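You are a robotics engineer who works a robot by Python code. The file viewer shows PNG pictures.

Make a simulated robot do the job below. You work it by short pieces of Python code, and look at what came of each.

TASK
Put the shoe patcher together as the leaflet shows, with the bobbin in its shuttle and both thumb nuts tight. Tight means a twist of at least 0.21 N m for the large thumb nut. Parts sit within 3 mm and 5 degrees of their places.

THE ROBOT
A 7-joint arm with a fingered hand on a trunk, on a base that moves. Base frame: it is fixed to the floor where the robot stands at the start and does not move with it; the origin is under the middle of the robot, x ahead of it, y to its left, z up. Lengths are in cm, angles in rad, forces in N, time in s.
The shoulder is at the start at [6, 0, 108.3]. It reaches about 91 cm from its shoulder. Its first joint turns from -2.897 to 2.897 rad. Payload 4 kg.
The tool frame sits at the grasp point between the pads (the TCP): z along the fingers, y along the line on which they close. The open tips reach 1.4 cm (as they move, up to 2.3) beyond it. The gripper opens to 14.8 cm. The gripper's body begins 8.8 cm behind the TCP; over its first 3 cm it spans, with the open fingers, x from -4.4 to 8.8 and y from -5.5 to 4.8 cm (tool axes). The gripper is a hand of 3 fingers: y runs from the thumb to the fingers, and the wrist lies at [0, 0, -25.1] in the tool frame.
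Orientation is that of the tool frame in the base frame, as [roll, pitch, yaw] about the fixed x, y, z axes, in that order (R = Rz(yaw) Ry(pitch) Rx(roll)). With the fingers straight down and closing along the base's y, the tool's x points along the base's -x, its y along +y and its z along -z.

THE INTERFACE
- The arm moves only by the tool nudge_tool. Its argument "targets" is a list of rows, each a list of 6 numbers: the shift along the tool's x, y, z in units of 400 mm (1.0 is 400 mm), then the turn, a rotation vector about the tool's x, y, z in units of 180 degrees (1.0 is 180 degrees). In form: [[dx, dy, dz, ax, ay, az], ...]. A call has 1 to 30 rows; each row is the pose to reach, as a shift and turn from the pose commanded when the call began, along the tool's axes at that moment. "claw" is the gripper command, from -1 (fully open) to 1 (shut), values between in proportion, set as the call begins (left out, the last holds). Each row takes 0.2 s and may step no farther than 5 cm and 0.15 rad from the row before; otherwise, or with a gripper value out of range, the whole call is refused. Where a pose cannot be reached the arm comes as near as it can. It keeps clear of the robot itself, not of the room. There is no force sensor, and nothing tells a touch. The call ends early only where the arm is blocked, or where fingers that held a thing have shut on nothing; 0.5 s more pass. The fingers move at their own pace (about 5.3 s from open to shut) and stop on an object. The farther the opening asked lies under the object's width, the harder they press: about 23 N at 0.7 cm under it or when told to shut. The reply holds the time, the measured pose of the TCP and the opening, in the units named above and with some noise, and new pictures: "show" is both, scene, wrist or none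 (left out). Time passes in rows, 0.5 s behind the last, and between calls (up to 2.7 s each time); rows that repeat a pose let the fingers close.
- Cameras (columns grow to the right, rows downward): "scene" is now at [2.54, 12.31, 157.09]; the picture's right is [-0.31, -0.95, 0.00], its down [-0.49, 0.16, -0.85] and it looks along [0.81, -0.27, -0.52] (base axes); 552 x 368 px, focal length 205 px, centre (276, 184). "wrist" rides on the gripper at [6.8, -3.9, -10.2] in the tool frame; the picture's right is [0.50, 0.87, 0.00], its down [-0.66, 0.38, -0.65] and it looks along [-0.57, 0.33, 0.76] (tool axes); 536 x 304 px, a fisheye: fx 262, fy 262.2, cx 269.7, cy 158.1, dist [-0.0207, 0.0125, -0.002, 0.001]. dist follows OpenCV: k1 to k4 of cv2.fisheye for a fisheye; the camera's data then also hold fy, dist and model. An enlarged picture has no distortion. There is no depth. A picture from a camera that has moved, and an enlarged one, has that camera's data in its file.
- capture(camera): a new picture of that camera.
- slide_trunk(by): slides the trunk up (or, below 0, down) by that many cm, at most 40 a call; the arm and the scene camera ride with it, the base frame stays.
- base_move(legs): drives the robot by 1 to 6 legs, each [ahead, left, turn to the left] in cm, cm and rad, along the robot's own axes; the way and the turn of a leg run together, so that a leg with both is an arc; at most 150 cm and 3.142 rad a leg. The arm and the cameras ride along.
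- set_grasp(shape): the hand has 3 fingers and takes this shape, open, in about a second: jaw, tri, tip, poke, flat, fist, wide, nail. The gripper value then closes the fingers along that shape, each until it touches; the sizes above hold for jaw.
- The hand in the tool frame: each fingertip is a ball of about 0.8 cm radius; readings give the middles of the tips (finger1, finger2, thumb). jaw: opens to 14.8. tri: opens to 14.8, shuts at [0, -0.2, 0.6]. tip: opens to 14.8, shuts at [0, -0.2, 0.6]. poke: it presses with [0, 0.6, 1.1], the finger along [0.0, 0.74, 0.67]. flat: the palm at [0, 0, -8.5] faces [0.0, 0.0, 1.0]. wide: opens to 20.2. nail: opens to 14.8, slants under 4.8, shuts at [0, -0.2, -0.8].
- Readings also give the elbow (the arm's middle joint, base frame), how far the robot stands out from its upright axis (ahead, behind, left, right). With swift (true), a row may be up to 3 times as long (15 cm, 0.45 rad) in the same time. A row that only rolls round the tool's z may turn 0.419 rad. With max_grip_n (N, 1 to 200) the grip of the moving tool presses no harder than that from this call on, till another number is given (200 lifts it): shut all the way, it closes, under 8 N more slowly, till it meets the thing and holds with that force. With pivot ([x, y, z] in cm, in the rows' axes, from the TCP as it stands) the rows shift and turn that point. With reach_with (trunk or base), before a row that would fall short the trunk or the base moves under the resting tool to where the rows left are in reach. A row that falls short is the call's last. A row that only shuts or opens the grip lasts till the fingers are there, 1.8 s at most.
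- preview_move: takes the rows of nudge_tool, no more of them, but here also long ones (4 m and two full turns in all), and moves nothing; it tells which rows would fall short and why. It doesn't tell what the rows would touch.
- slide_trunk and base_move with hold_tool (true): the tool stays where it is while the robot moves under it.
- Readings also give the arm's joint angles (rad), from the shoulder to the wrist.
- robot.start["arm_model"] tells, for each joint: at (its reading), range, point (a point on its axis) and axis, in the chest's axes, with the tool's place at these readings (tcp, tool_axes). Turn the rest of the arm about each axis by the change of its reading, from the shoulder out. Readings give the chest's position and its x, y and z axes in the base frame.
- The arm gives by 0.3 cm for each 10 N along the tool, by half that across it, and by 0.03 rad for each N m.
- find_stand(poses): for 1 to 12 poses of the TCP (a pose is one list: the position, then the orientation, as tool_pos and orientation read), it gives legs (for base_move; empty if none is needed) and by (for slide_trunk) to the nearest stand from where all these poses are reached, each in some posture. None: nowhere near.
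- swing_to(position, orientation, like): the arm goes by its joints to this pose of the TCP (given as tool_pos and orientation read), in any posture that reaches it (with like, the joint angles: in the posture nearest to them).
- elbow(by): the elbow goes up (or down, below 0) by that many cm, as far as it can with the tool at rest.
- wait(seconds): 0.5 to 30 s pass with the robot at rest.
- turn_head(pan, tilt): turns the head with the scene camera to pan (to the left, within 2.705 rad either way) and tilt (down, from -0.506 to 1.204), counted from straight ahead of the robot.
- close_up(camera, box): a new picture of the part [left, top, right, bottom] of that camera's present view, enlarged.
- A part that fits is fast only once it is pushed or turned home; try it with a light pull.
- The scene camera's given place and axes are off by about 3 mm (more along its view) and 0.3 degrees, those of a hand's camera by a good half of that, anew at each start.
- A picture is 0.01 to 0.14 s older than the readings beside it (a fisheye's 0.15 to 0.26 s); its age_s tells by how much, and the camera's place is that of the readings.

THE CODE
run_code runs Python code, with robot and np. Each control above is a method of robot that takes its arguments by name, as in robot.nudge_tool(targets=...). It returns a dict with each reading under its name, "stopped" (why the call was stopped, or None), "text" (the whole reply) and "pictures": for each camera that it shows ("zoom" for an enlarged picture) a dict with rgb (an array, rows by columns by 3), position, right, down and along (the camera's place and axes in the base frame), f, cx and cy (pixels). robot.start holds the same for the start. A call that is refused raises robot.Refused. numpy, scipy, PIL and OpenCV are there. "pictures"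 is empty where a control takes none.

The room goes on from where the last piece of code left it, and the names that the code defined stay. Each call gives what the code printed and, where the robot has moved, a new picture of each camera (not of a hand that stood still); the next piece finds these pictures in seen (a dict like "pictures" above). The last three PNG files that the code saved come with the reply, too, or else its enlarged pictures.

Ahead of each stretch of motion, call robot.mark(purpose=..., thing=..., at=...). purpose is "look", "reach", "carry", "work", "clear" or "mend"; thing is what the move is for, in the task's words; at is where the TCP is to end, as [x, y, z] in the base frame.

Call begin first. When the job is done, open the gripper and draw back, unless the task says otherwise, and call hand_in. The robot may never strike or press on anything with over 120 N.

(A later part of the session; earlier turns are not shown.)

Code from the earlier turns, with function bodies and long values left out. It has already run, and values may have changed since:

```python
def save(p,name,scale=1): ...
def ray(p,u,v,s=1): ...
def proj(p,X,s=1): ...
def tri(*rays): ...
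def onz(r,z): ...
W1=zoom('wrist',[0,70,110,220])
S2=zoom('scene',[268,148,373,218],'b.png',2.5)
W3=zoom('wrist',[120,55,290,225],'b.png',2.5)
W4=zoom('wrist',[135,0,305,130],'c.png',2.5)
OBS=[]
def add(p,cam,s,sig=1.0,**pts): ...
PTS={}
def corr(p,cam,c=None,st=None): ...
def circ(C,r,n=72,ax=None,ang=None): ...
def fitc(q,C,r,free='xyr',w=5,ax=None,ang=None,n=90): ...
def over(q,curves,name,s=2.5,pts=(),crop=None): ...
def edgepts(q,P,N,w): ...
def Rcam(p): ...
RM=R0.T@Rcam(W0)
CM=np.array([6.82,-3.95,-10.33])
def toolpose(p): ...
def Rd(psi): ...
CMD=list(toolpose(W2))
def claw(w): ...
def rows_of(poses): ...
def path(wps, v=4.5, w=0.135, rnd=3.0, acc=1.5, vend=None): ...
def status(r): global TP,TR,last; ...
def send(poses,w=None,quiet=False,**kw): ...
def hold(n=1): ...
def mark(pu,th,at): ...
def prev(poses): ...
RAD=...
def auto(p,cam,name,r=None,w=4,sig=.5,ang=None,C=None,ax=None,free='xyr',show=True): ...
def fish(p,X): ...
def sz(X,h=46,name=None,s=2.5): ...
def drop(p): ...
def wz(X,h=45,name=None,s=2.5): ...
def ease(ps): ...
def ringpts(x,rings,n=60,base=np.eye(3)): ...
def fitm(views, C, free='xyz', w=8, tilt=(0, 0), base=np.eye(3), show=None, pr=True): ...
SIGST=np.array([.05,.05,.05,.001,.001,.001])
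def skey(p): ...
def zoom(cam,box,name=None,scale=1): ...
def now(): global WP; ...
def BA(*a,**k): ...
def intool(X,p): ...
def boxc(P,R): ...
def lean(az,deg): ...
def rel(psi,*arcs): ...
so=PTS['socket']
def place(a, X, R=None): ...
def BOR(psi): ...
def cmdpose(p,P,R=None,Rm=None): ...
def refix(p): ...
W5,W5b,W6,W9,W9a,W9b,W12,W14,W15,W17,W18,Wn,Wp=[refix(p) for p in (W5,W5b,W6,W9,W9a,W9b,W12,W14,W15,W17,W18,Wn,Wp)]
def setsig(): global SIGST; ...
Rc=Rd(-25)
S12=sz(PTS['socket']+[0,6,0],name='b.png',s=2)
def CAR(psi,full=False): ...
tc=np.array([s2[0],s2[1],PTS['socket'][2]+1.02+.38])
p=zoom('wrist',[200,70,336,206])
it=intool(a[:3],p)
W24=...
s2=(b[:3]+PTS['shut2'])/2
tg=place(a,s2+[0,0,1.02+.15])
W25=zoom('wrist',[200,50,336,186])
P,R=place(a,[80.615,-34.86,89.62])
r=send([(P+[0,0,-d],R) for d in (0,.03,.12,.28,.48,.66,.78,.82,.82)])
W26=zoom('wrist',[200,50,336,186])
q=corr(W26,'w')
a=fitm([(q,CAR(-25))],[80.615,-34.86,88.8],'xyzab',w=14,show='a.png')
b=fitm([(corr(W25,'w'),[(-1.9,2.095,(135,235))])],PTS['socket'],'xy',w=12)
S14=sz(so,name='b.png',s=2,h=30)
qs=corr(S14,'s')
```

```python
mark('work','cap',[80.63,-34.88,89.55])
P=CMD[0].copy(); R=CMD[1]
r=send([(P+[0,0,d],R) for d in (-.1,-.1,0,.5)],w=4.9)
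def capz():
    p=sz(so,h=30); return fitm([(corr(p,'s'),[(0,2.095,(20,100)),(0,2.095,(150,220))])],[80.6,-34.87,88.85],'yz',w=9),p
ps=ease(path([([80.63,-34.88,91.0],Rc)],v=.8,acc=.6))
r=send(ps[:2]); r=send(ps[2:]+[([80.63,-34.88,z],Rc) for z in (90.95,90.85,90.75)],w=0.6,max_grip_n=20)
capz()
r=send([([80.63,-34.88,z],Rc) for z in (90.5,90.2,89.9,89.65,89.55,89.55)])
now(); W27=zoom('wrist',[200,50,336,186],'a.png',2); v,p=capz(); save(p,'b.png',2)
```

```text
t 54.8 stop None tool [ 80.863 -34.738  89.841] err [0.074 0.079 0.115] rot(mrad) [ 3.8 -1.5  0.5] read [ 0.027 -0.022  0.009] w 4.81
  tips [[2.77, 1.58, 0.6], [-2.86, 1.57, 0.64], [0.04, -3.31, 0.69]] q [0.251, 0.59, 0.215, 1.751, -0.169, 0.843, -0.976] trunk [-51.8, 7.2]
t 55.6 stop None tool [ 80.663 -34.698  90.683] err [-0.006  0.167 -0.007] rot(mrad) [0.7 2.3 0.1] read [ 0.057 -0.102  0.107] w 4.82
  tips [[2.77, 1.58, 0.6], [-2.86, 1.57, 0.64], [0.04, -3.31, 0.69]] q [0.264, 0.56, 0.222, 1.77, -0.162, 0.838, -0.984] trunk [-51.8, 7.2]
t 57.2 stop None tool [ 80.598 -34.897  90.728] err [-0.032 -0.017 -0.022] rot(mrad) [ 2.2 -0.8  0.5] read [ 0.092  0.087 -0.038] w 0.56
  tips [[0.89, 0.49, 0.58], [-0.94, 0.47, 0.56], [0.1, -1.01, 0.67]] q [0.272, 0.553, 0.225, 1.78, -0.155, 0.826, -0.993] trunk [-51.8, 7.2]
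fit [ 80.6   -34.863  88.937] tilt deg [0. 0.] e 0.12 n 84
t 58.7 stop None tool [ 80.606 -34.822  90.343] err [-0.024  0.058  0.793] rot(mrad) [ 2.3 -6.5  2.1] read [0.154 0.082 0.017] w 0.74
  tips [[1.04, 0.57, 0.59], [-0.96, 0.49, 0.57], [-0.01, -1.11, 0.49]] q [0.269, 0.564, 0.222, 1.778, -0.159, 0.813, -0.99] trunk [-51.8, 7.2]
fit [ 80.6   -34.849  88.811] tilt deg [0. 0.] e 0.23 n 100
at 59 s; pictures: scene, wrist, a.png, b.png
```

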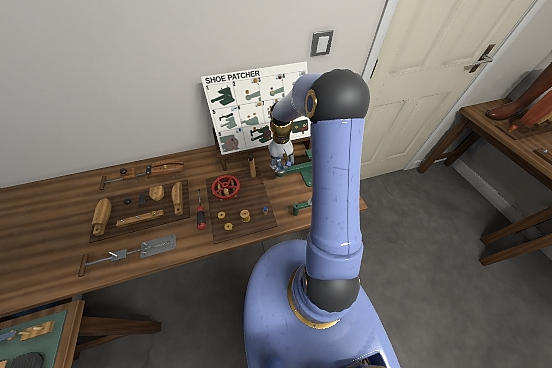

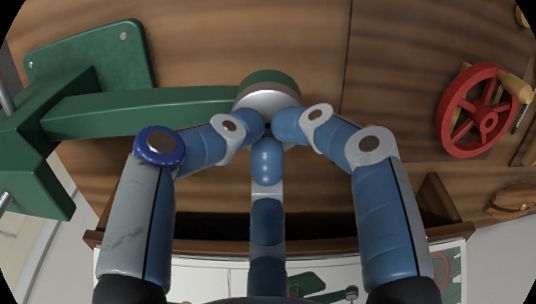

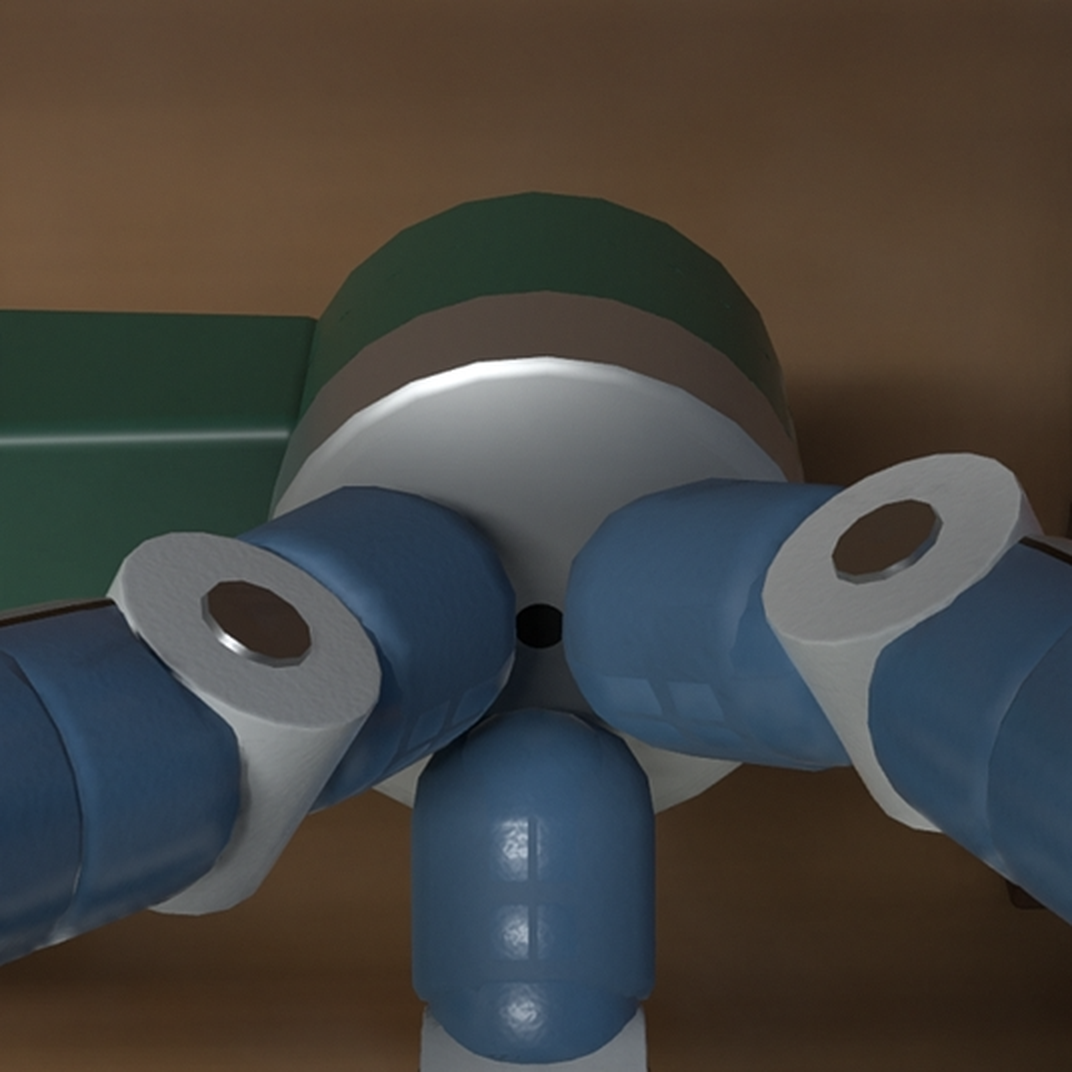

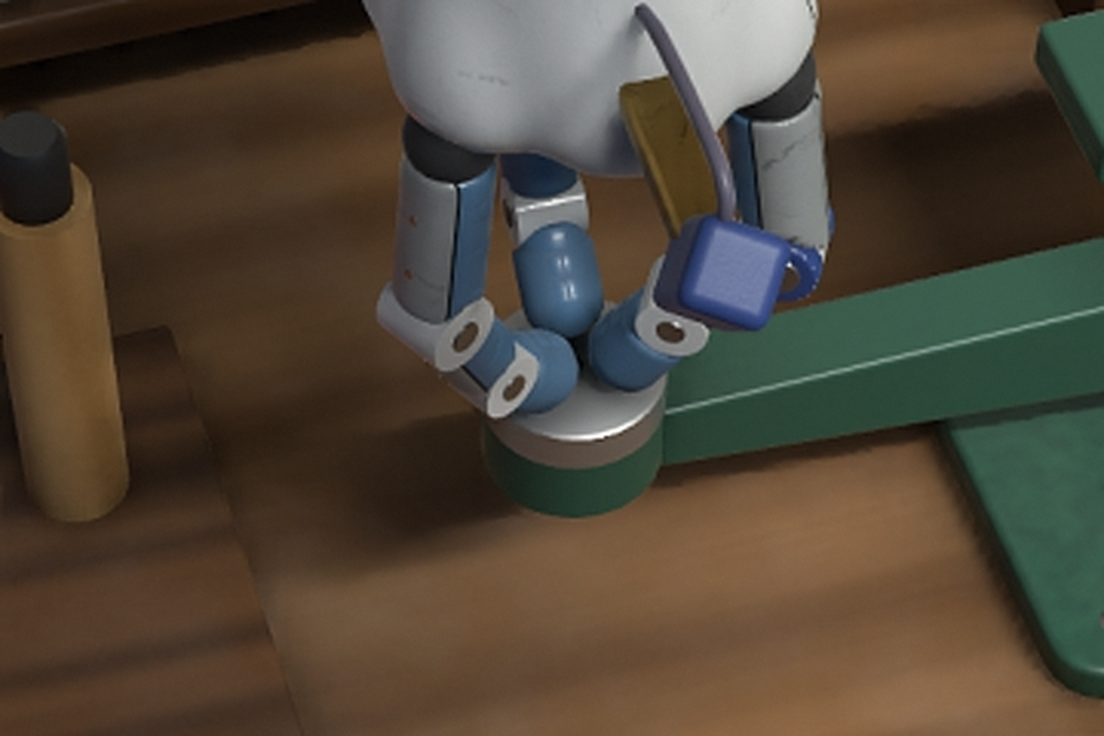

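```python
hL,hR=PTS['holeL'],PTS['holeR']; es=(hL-hR); print('holes',hL,hR,np.linalg.norm(es)); es[2]=0; es/=np.linalg.norm(es); en=np.array([es[1],-es[0],0]); print('yaw',np.degrees(np.arctan2(en[1],en[0])))
def loc(X): d=X-hL; return np.array([d@es,d@en,X[2]])
for k in 'head sppin armFR armBR'.split(): print(k,loc(PTS[k]))
q4,q2,q1=corr(W4,'w'),corr(S2,'s'),corr(W1,'w')
print('FL top',loc(tri(ray(q4,853,572,2.5),ray(q2,730,768,2.5),ray(q1,862,473,2.5))[0]))
print('FL bot',loc(tri(ray(q4,865,547,2.5),ray(q2,721,805,2.5),ray(q1,908,447,2.5))[0]))
print('FR bot',loc(tri(ray(q4,157,121,2.5),ray(q2,1178,680,2.5),ray(q1,354,272,2.5))[0]))
print('BL top',loc(onz(ray(q4,790,726,2.5),hL[2])))
print('block',loc(tri(ray(q4,815,479,2.5),ray(q2,775,808,2.5))[0]),loc(tri(ray(q4,870,512,2.5),ray(q2,727,821,2.5))[0]))
sL=PTS['studL']; d=sL-PTS['socket']; print('studL',sL,np.hypot(*d[:2]),np.degrees(np.arctan2(d[0],-d[1])),'topFL',PTS['topFL'])
sR=sL+np.r_[d[:2]/np.hypot(*d[:2])*8.52,0]
def viewat(P,R): return dict(position=np.asarray(P)+R@CM,right=(R@RM)[:,0],down=(R@RM)[:,1],along=(R@RM)[:,2])
for P in ([75,-41,98],[73,-44,98],[73,-44,100],[71,-47,99]):
    for psi in (-45,-55,-65,-75,-83.5): print(P,psi,[fish(viewat(P,Rd(psi)),X).round() for X in (sL,sR,PTS['xhole'],PTS['socket'])])
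```

```text
holes [ 66.201 -54.113  82.346] [ 67.146 -62.583  82.337] 8.52195461528396
yaw 6.367194644784457
head [16.02  -0.005 85.187]
sppin [10.023  0.003 88.937]
armFR [-10.796  -1.993  82.299]
armBR [-10.785   1.942  82.367]
FL top [ 5.105 -1.879 82.274]
FL bot [ 5.119 -1.99  80.234]
FR bot [-10.892  -1.969  80.119]
BL top [ 5.215  1.934 82.346]
block [ 3.552 -2.714 80.412] [ 4.971 -2.572 79.995]
studL [ 82.458 -50.787  97.973] 16.0105472623317 6.563073072094662 topFL [ 80.162 -46.376  94.247]
[75, -41, 98] -45 [array([176., 240.]), array([113., 249.]), array([126., 136.]), array([349., 109.])]
[75, -41, 98] -55 [array([201., 248.]), array([143., 264.]), array([144., 154.]), array([357.,  96.])]
[75, -41, 98] -65 [array([225., 254.]), array([174., 275.]), array([164., 169.]), array([363.,  83.])]
[75, -41, 98] -75 [array([250., 258.]), array([206., 283.]), array([185., 181.]), array([366.,  68.])]
[75, -41, 98] -83.5 [array([272., 258.]), array([233., 287.]), array([204., 189.]), array([367.,  55.])]
[73, -44, 98] -45 [array([219., 249.]), array([147., 259.]), array([156., 144.]), array([379., 120.])]
[73, -44, 98] -55 [array([244., 253.]), array([176., 270.]), array([173., 158.]), array([390., 104.])]
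[73, -44, 98] -65 [array([268., 255.]), array([207., 278.]), array([192., 169.]), array([398.,  85.])]
[73, -44, 98] -75 [array([293., 254.]), array([237., 283.]), array([213., 178.]), array([403.,  65.])]
[73, -44, 98] -83.5 [array([314., 251.]), array([263., 284.]), array([230., 183.]), array([404.,  46.])]
[73, -44, 100] -45 [array([222., 229.]), array([151., 242.]), array([162., 133.]), array([373., 110.])]
[73, -44, 100] -55 [array([245., 233.]), array([180., 253.]), array([178., 146.]), array([383.,  94.])]
[73, -44, 100] -65 [array([268., 235.]), array([209., 261.]), array([196., 157.]), array([390.,  76.])]
[73, -44, 100] -75 [array([292., 234.]), array([238., 266.]), array([215., 166.]), array([394.,  57.])]
[73, -44, 100] -83.5 [array([311., 231.]), array([264., 268.]), array([232., 171.]), array([395.,  40.])]
[71, -47, 99] -45 [array([262., 247.]), array([183., 259.]), array([189., 146.]), array([402., 126.])]
[71, -47, 99] -55 [array([286., 246.]), array([212., 266.]), array([206., 155.]), array([415., 106.])]
[71, -47, 99] -65 [array([311., 243.]), array([242., 271.]), array([224., 163.]), array([425.,  83.])]
[71, -47, 99] -75 [array([335., 238.]), array([271., 272.]), array([243., 167.]), array([431.,  59.])]
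[71, -47, 99] -83.5 [array([354., 231.]), array([296., 271.]), array([260., 169.]), array([432.,  36.])]
at 59 s; pictures: none, as the robot has not moved
```

```python
ga=hL+es*1.2+en*0.92; ga[2]=82.0; Ra=Rd(6.37-90)
mark('reach','top arm',ga)
ps=ease(path([([80.3,-35.1,94],Rd(-28)),([74,-42.5,99],Rd(-60))],v=3,acc=1.2)); prev(ps)
r=send(ps[:2]); r=send(ps[2:],w=8.4)
now(); W28=zoom('wrist',[150,195,255,300],'a.png',2.5); W28b=wz(PTS['xhole'],45,'b.png',2); W28c=wz(PTS['socket']+[0,0,1],45)
S15=sz([80,-42,91],name='c.png',s=2.5)
```

```text
10 every row is in reach
fingertips at the last pose, as now bent (base frame): [[74.1, -41.3, 98.4], [75.0, -43.0, 98.4], [73.1, -43.0, 98.5]]
t 59.6 stop None tool [ 80.427 -34.875  92.048] err [-0.015  0.133  0.018] rot(mrad) [ 3.2 -0.8 -3. ] read [-0.017 -0.005  0.052] w 0.5
  tips [[1.04, 0.57, 0.59], [-1.1, 0.53, 0.72], [-0.01, -1.11, 0.59]] q [0.272, 0.525, 0.222, 1.778, -0.143, 0.853, -0.972] trunk [-51.8, 7.2]
t 61.3 stop None tool [ 73.869 -42.508  98.95 ] err [-0.131 -0.008 -0.05 ] rot(mrad) [1.9 1.8 1.9] read [0.141 0.158 0.07 ] w 8.3
  tips [[4.34, 2.43, 0.52], [-4.31, 2.45, 0.55], [-0.02, -5.0, 0.6]] q [0.363, 0.26, 0.093, 1.934, -0.026, 0.953, -0.668] trunk [-51.8, 7.2]
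at 61 s; pictures: scene, wrist, a.png, b.png, c.png
```

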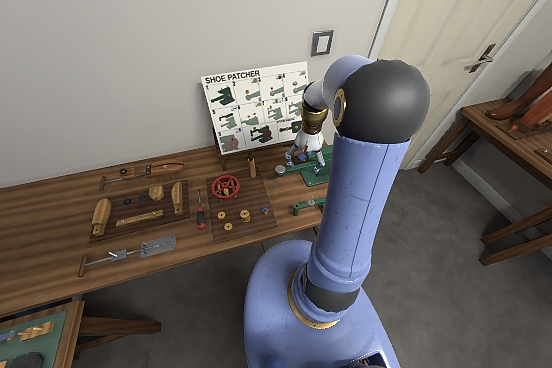

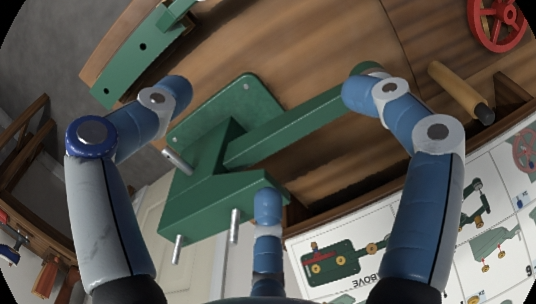

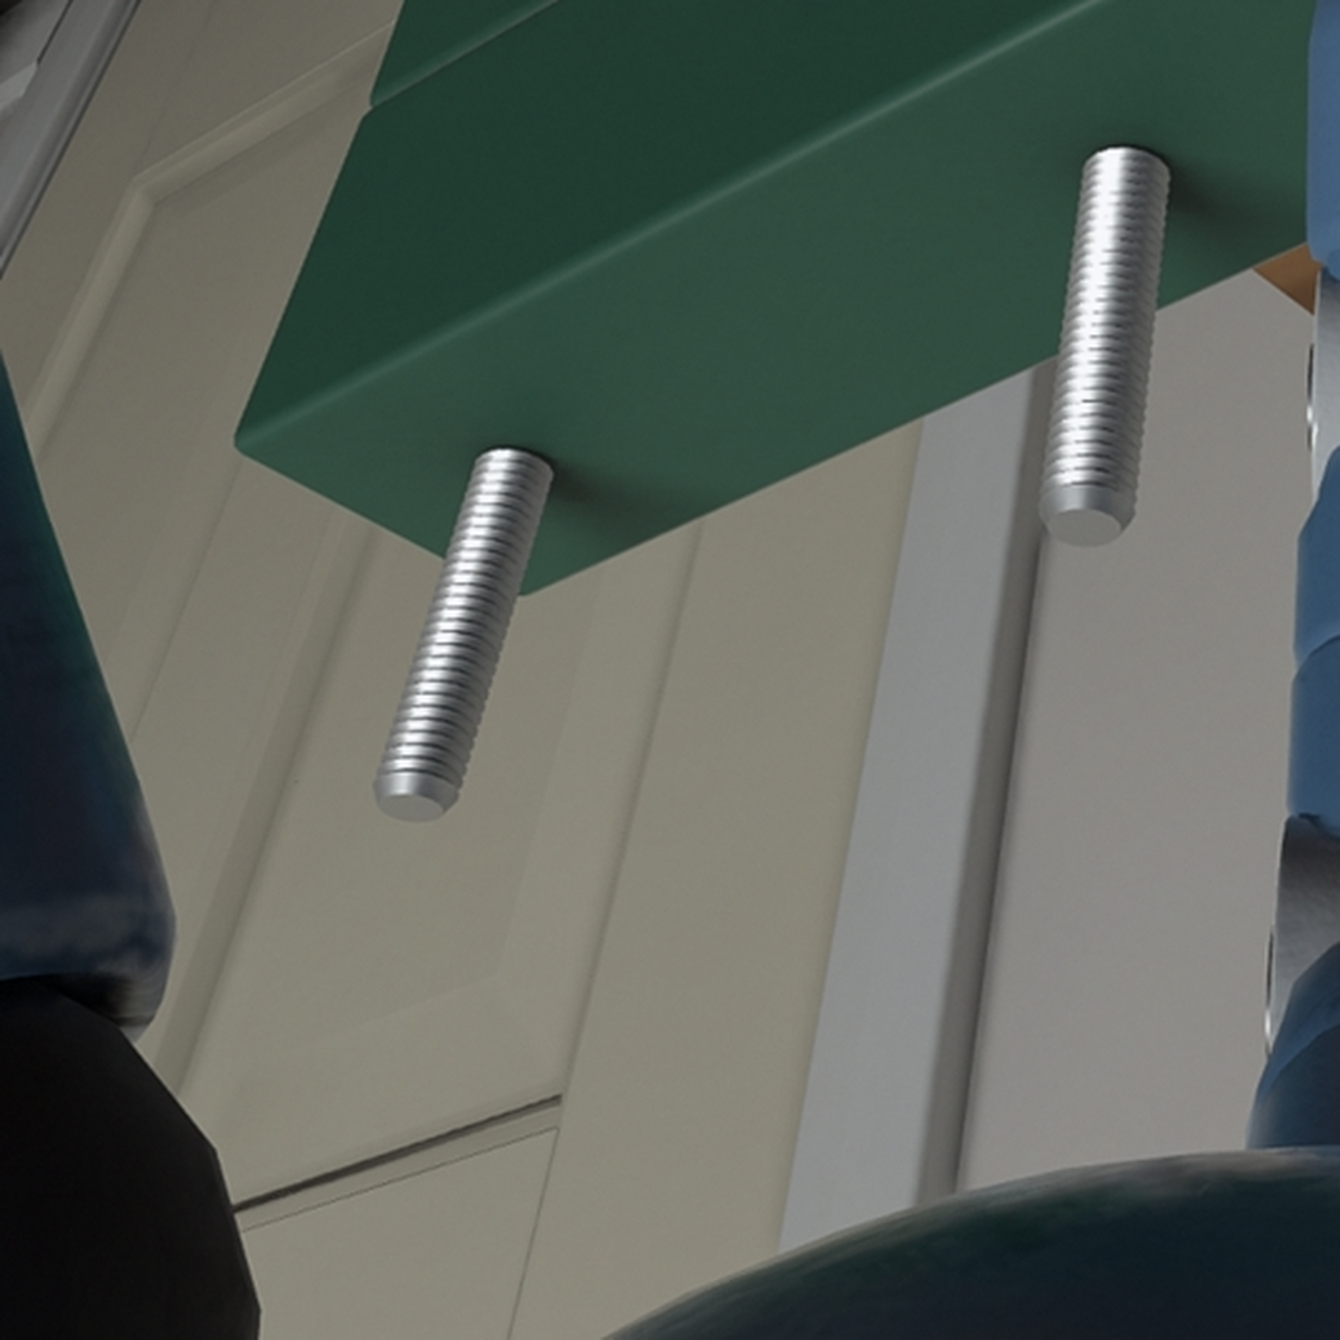

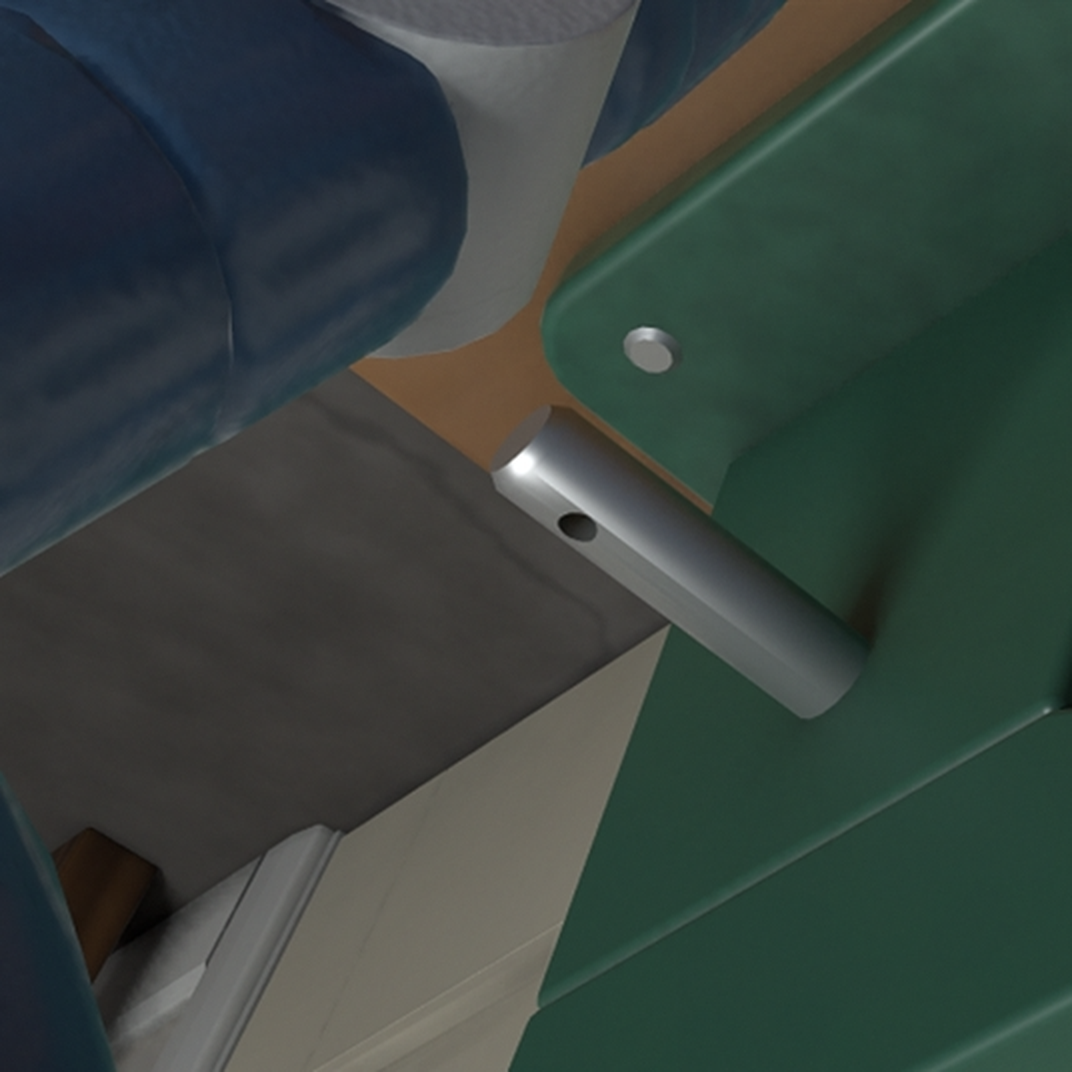

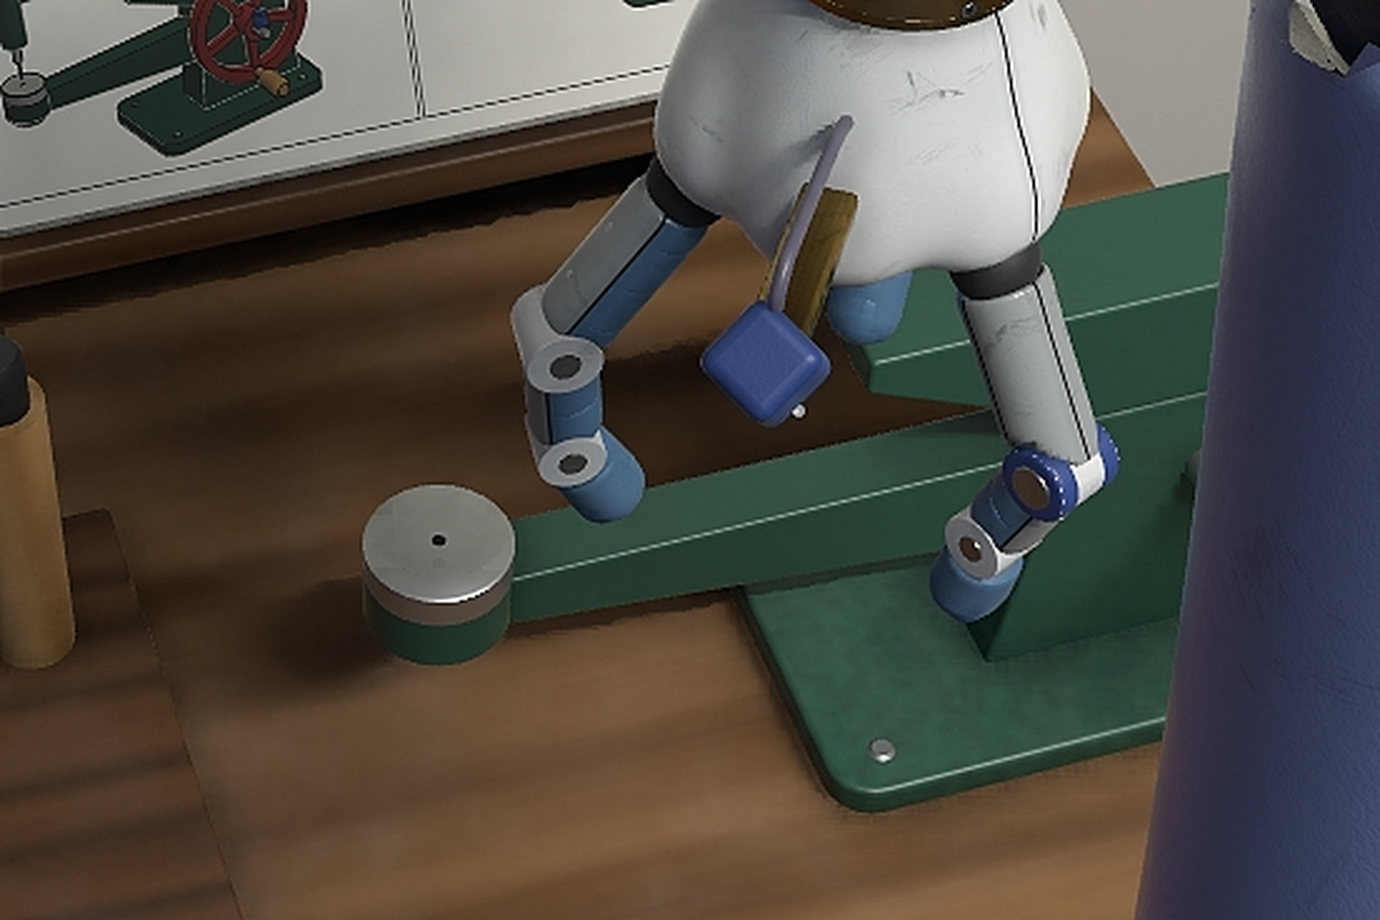

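```python
fitm([(corr(S15,'s'),[(0,2.095,(20,100)),(0,2.095,(150,220))])],[80.6,-34.87,88.85],'yz',w=9)
add(W28,'w',2.5,.7,studL=(1085,528),studR=(412,807)); add(W28b,'w',2,.7,xhole=(578,526.5),scrFR=(650,355),shaftend=(523,440))
for n in 'holeL holeR needle hub'.split(): auto(wz(PTS[n],30),'w',n,w=10)
W28d=wz(PTS['scrFL'],30,'a.png',1.5)
BA(['studL','studR','xhole','shaftend','holeL','holeR','socket','scrFR','scrFL'],states=1)
W28e=zoom('wrist',[290,205,390,300],'b.png',2)
hL,hR=PTS['holeL'],PTS['holeR']; ga=hL+es*1.2+en*0.92; ga[2]=82.0
ps=ease(path([(ga+[0,0,10],Ra),(ga+[0,0,4],Ra)],v=3,acc=1.2)); prev(ps)
r=send(ps)
now()
for n in 'holeL holeR'.split(): auto(wz(PTS[n],35),'w',n,w=12)
S16=sz(ga+[6,0,6],name='c.png',s=2,h=60)
```

```text
fit [ 80.6   -34.878  88.819] tilt deg [0. 0.] e 0.07 n 120
holeL [ 66.035 -54.078  82.346   0.452] 0.07 90 
holeR [ 66.942 -62.532  82.337   0.45 ] 0.07 90 
needle [ 87.515 -23.585  91.448   0.701] 0.14 78 
hub [ 81.635 -10.98   82.526   0.64 ] 0.06 90 
st [ 67.05 -38.61 109.3 ] [ 0.009 -0.    -0.076] [-2.2 -1.4  3.4] [0.03 0.03 0.02]
cost 85.2 calw [0.1476, -0.0486, 0.0665, 0.0009, -0.0026, 0.0037] sd [0.0343, 0.1076, 0.1406, 0.0009, 0.0009, 0.0011]
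cals [0.0486, -0.1867, 0.0226, 0.0003, -0.0028, -0.0004]
scrFL [ 78.047 -48.071  79.28 ] [0.05 0.05 0.19] 0 [1.5 1.2 0.8 1.  0.7]
scrFR [ 79.57  -61.88   79.282] [0.06 0.06 0.19] 0 [1.5 0.3 2.  0.6 0.5]
xhole [ 77.575 -57.887  87.457] [0.05 0.05 0.18] 0 [1.4 0.7 0.3 0.5]
studL [ 82.435 -50.768  98.025] [0.05 0.04 0.18] 0 [2.7 3.2 0.6 1. ]
studR [ 83.607 -59.495  97.841] [0.1  0.11 0.19] 0 [0.8 0.2]
shaftend [ 76.632 -58.038  86.845] [0.05 0.05 0.19] 0 [3.3 0.6 0.6]
socket [ 80.609 -34.869  87.789] [0.04 0.03 0.18] 1.337 [0.7 0.7 0.9 0.5 0.1 0.5]
holeL [ 66.145 -54.086  82.368] [0.05 0.04 0.18] 0.449 [0.3 0.3 0.3 0.1]
holeR [ 67.079 -62.542  82.356] [0.05 0.05 0.19] 0.448 [0.1 0.3 0.6 0.3]
11 every row is in reach
fingertips at the last pose, as now bent (base frame): [[68.9, -48.2, 85.4], [69.9, -56.7, 85.5], [62.0, -53.3, 85.4]]
t 63.6 stop None tool [ 66.777 -52.849  86.04 ] err [-0.15  -0.057  0.04 ] rot(mrad) [1.9 1.7 0.2] read [0.103 0.119 0.04 ] w 8.31
  tips [[4.25, 2.54, 0.59], [-4.31, 2.45, 0.55], [-0.02, -5.0, 0.6]] q [0.55, 0.442, -0.051, 2.171, 0.047, 0.532, -0.632] trunk [-51.8, 7.2]
holeL [ 66.215 -53.957  82.368   0.45 ] 0.14 90 
holeR [ 67.155 -62.372  82.356   0.449] 0.08 90
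at 64 s; pictures: scene, wrist, a.png, b.png, c.png
```

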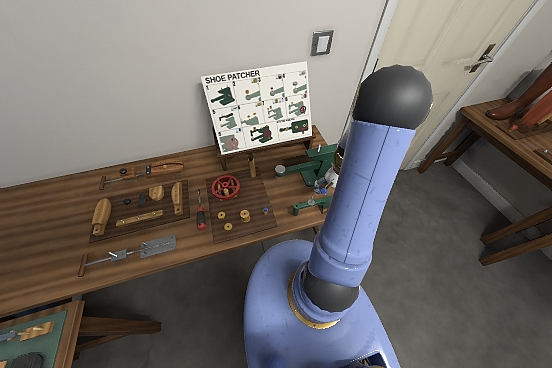

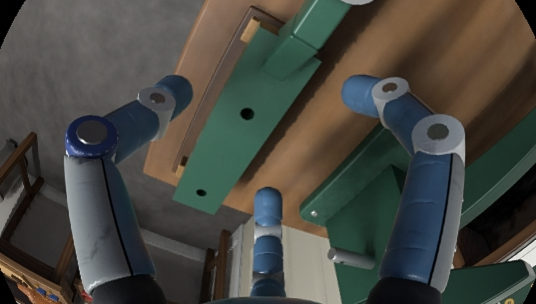

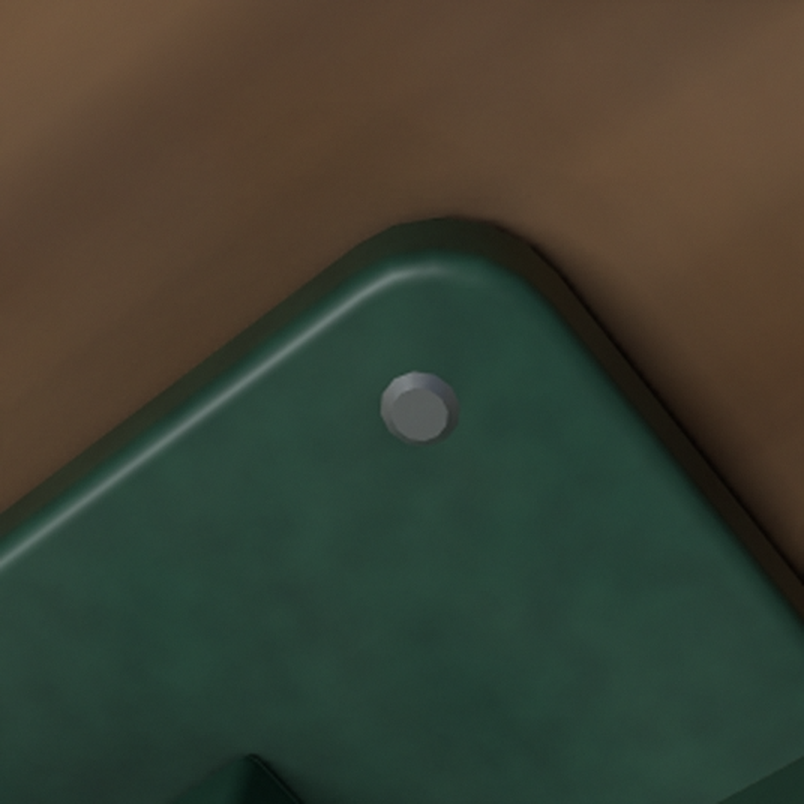

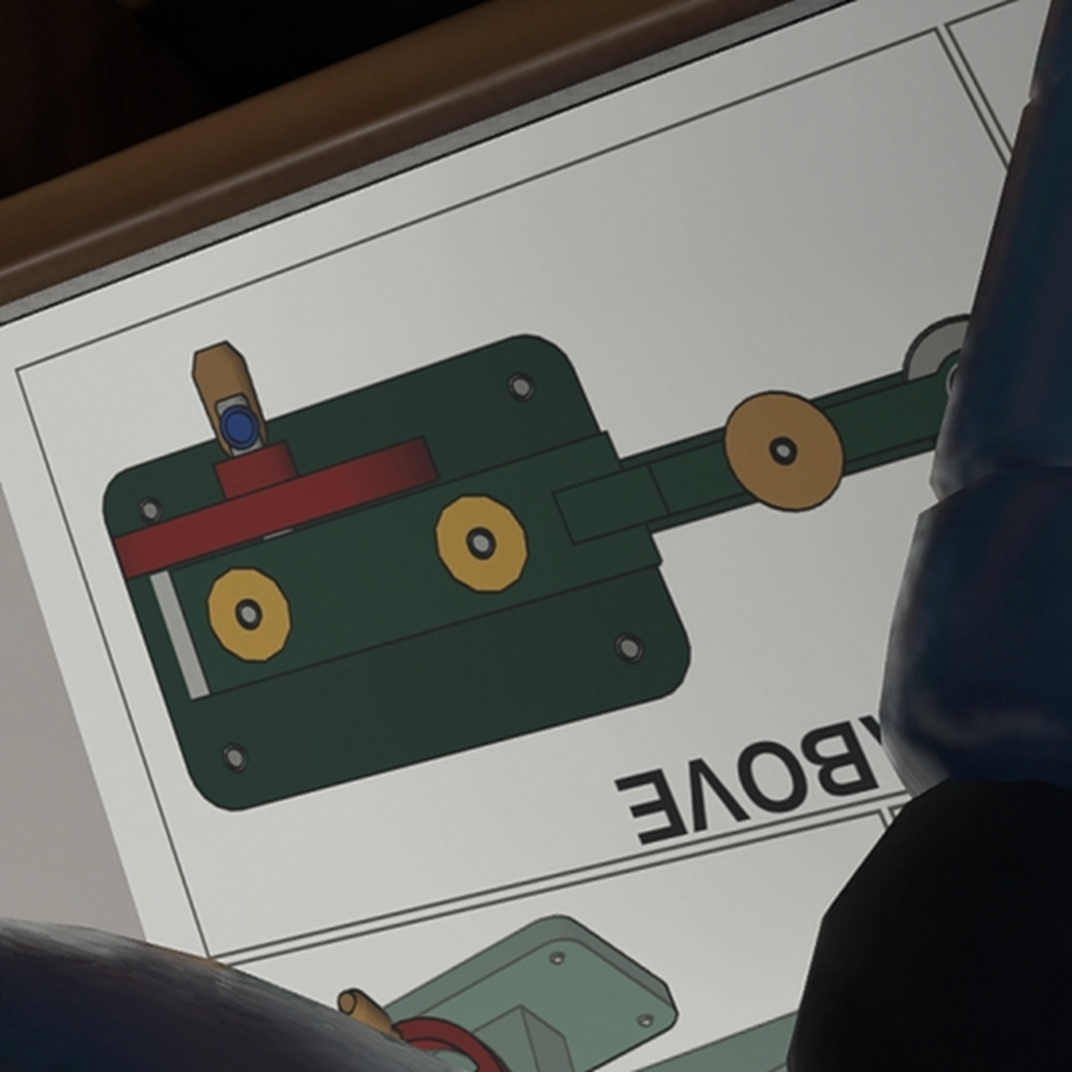

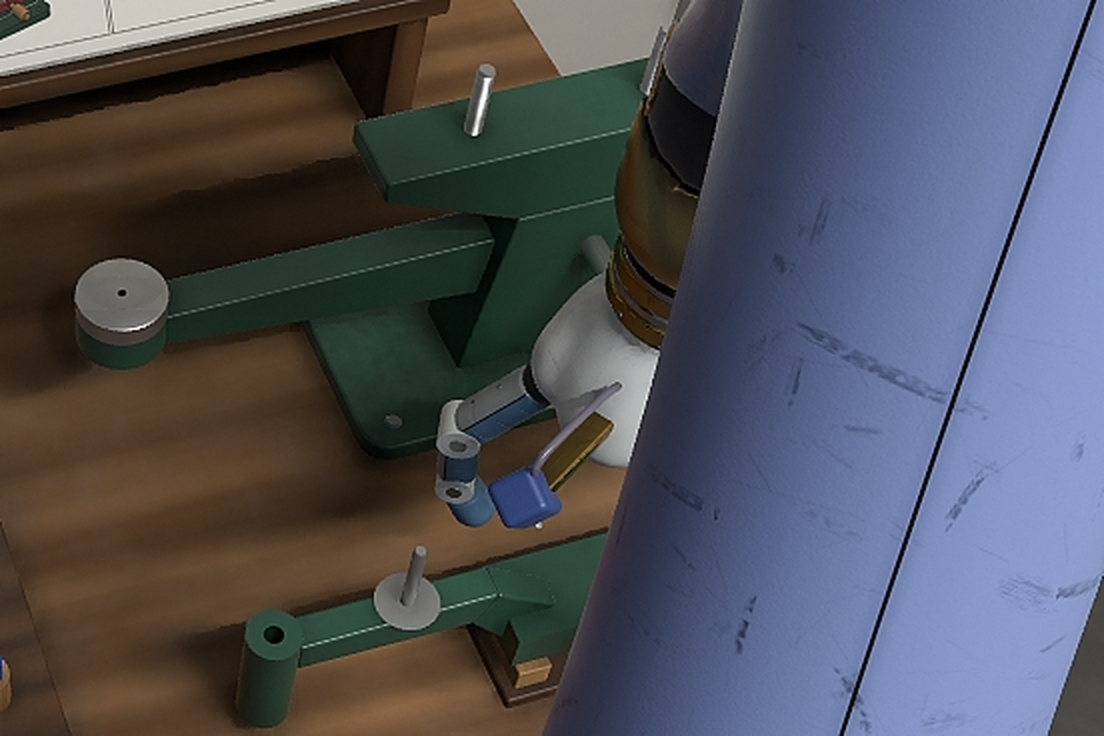

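```python
def setsig():
    global SIGST
    names=[k for k in dict.fromkeys(o[0] for o in OBS) if len({skey(o[1]) for o in OBS if o[0]==k})>1]
    d={}
    for o in OBS:
        if o[0] in names: d.setdefault(skey(o[1]),o)
    SIGST=np.array([[.04]*3+[.0018]*3 if o[1].get('cmd') else [.09]*3+[.0018]*3 for o in d.values()])
def at(p,c,name,u,v,s): return onz(ray(corr(p,c),u,v,s),PTS[name][2])
print(fitc(corr(W28d,'w'),at(W28d,'w','scrFL',419,414,1.5),.24,w=3), fitc(corr(W28,'w'),at(W28,'w','studL',1085,528,2.5),.3,w=2), fitc(corr(W28b,'w'),PTS['xhole'],.22,w=2))
S17=sz(PTS['studL'],h=30,name='a.png',s=2)
W29=wz(PTS['xhole'],35,'b.png',2); W29b=wz(PTS['scrFR'],30,'c.png',1.5)
```

```text
(array([ 78.068, -48.05 ,  79.28 ,   0.296]), 0.11, 88) (array([ 82.445, -50.778,  98.025,   0.299]), 0.12, 86) (array([ 77.579, -57.882,  87.457,   0.211]), 0.28, 90)
at 64 s; pictures: a.png, b.png, c.png
```

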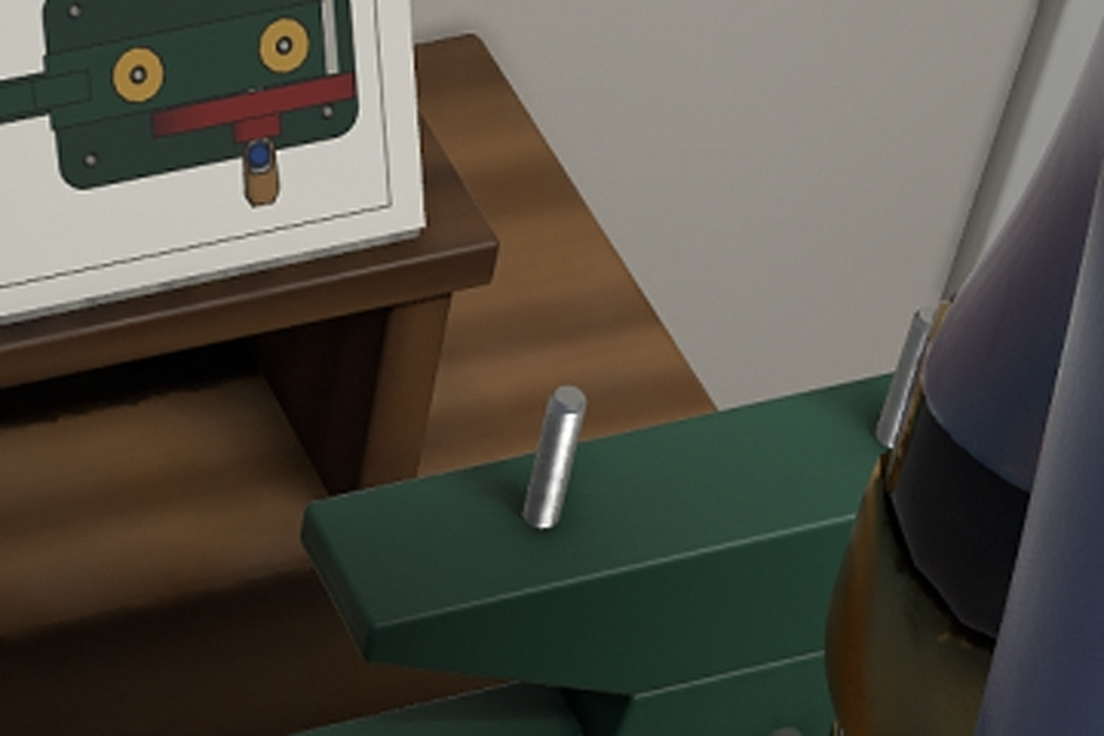

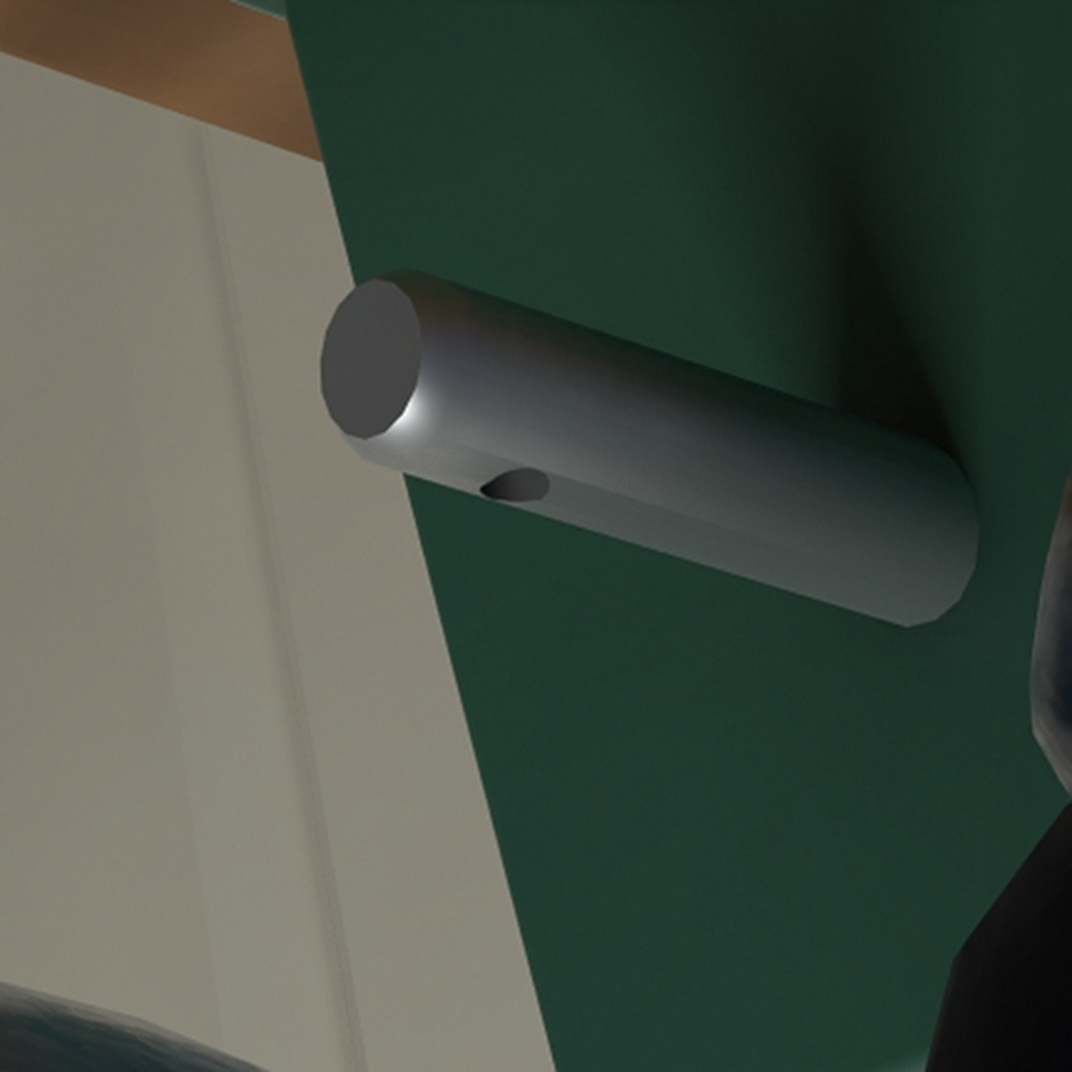

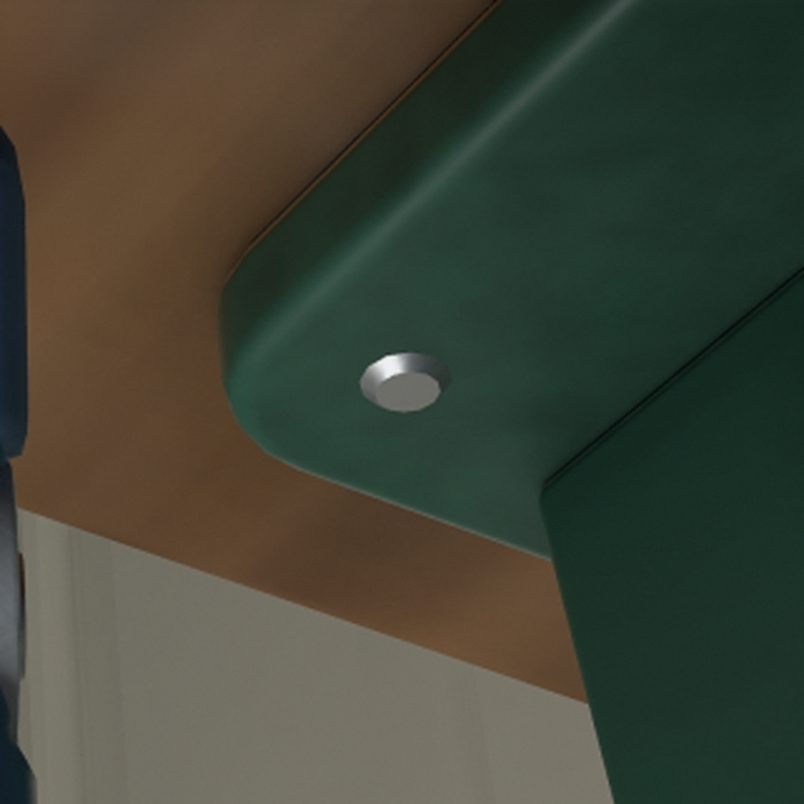

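```python
RAD.update(scrFL=.296,scrFR=.296,studL=.297,studR=.297,shaftend=.49,xhole=.215)
for i,o in enumerate(OBS):
    if o[5]==1.0: OBS[i]=o[:5]+(2.0,)
add(S17,'s',2,1.0,studL=(568,399))
for p,c,n,uv in [(W28d,'w','scrFL',(419,414,1.5)),(W28b,'w','scrFR',(650,355,2)),(W29b,'w','scrFR',(409,392,1.5)),(W9a,'w','scrFL',(683,621,2)),(W28,'w','studL',(1085,528,2.5)),(W28,'w','studR',(412,807,2.5)),(W3,'w','studL',(312,935,2.5)),(W3,'w','scrFL',(729,408,2.5))]:
    auto(p,c,n,w=2,C=at(p,c,n,*uv),sig=.6)
def onplane(r,X,n): o,d=r; return o+d*((np.asarray(X)-o)@n)/(d@n)
for p,uv in [(W29,(371,358,2)),(W28b,(523,440,2)),(W3,(262,272,2.5))]:
    auto(p,'w','shaftend',w=3,C=onplane(ray(corr(p,'w'),*uv),PTS['shaftend'],en),ax=en,free='yzr',sig=.6)
add(W29,'w',2,2.0,xhole=(516,486))
auto(S16,'s','head',w=2.5)
BA(['studL','studR','xhole','shaftend','holeL','holeR','socket','scrFR','scrFL','head'],states=3)
for a_,b_ in (('studL','socket'),('scrFR','scrFL'),('studR','studL'),('holeR','holeL')):
    d=PTS[a_]-PTS[b_]; print(a_,b_,np.hypot(*d[:2]),np.degrees(np.arctan2(d[0],-d[1])))
hL,hR=PTS['holeL'],PTS['holeR']; ga=hL+es*1.2+en*0.92; ga[2]=81.95
mark('reach','top arm',ga)
r=send(path([(ga,Ra)],v=1.6,acc=.8),w=7.4)
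r=send(hold(5),w=4.5,max_grip_n=25)
now(); W30=zoom('wrist',[150,80,330,260],'a.png',2); q=corr(W30,'w')
for n in ('holeL','holeR'):
    v=fitc(q,PTS[n],RAD[n],w=12); print(v,intool(v[0][:3],W30))
```

```text
scrFL [ 78.068 -48.05   79.28    0.296] 0.11 88 
scrFR [ 79.593 -61.893  79.282   0.298] 0.11 84 
scrFR [ 79.736 -61.816  79.282   0.296] 0.15 86 
scrFL [ 78.079 -48.087  79.28    0.298] 0.1 82 
studL [ 82.445 -50.778  98.025   0.299] 0.12 86 
studR [ 83.624 -59.529  97.841   0.301] 0.08 87 
studL [ 82.476 -50.786  98.025   0.308] 0.08 80 
scrFL [ 78.013 -48.054  79.28    0.369] 0.17 90 REJECT
shaftend [ 76.612 -57.87   86.897   0.474] 0.14 89 
shaftend [ 76.632 -58.126  86.755   0.482] 0.09 88 
shaftend [ 76.633 -58.001  86.828   0.477] 0.07 87 
head [ 64.367 -38.174  85.192   0.416] 0.05 90 
st [ 67.05 -38.61 109.3 ] [-0.01   0.035 -0.102] [-2.3 -3.2  3.4] [0.03 0.03 0.02]
st [ 62.11 -46.53  96.39] [-0.009 -0.054  0.081] [ 0.4  2.7 -0.3] [0.03 0.04 0.04]
st [ 27.53 -23.37 153.76] [-0.037  0.021  0.065] [-0.6 -0.3  0.8] [0.08 0.08 0.08]
cost 58.7 calw [0.1464, -0.0464, 0.1123, 0.0008, -0.0029, 0.0031] sd [0.0339, 0.1121, 0.1432, 0.001, 0.0011, 0.0012]
cals [0.0216, -0.1573, 0.0628, 0.0008, -0.0026, -0.001]
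scrFL [ 78.096 -48.021  79.337] [0.05 0.05 0.19] 0.295 [1.3 1.1 0.3 0.9 0.4 1. ]
scrFR [ 79.624 -61.836  79.343] [0.06 0.06 0.19] 0.296 [1.1 0.4 1.6 1.4 1.  0.7]
xhole [ 77.607 -57.845  87.465] [0.05 0.05 0.19] 0.215 [0.6 0.3 0.6 0.2 0.1]
studL [ 82.488 -50.774  97.99 ] [0.05 0.05 0.18] 0.299 [1.4 0.4 0.7 0.1 0.5]
studR [ 83.564 -59.394  97.887] [0.16 0.2  0.21] 0.3 [0.9 0.1]
shaftend [ 76.614 -57.972  86.888] [0.05 0.05 0.19] 0.476 [1.9 0.3 0.7 0.5]
socket [ 80.648 -34.866  87.75 ] [0.04 0.04 0.19] 1.337 [0.5 0.3 0.8 0.4 0.1 0.2]
holeL [ 66.202 -54.08   82.327] [0.05 0.04 0.19] 0.452 [0.3 0.2 0.3 0.3 0.2]
holeR [ 67.14  -62.523  82.331] [0.05 0.05 0.19] 0.451 [0.4 0.2 0.3 0.5 0.4]
head [ 64.437 -38.179  85.15 ] [0.04 0.04 0.19] 0.42 [0.5 0.1 0.7]
studL socket 16.014318714142796 6.594940816821887
scrFR scrFL 13.899323919609921 6.310961554011364
studR studL 8.686727248395899 7.117974706265191
holeR holeL 8.495007143486237 6.33658169416732
t 64.9 stop None tool [ 66.959 -52.716  81.909] err [-0.024  0.07  -0.041] rot(mrad) [3.  2.6 0.7] read [ 0.011  0.106 -0.039] w 7.39
  tips [[3.88, 2.16, 0.66], [-3.89, 2.24, 0.53], [-0.07, -4.47, 0.62]] q [0.557, 0.552, -0.04, 2.173, 0.056, 0.421, -0.639] trunk [-51.8, 7.2]
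t 67.0 stop None tool [ 67.    -52.716  81.955] err [0.017 0.07  0.005] rot(mrad) [2.2 2.4 0.4] read [ 0.01   0.096 -0.035] w 4.88
  tips [[2.08, 1.53, 0.35], [-2.01, 1.5, 0.36], [-0.08, -3.49, 0.61]] q [0.555, 0.55, -0.04, 2.173, 0.056, 0.422, -0.637] trunk [-51.8, 7.2]
(array([ 66.108, -54.129,  82.327,   0.449]), 0.06, 90) [-1.235 -1.022 -0.377]
(array([ 67.044, -62.569,  82.331,   0.447]), 0.04, 90) [-9.727 -1.045 -0.396]
at 67 s; pictures: scene, wrist, a.png
```

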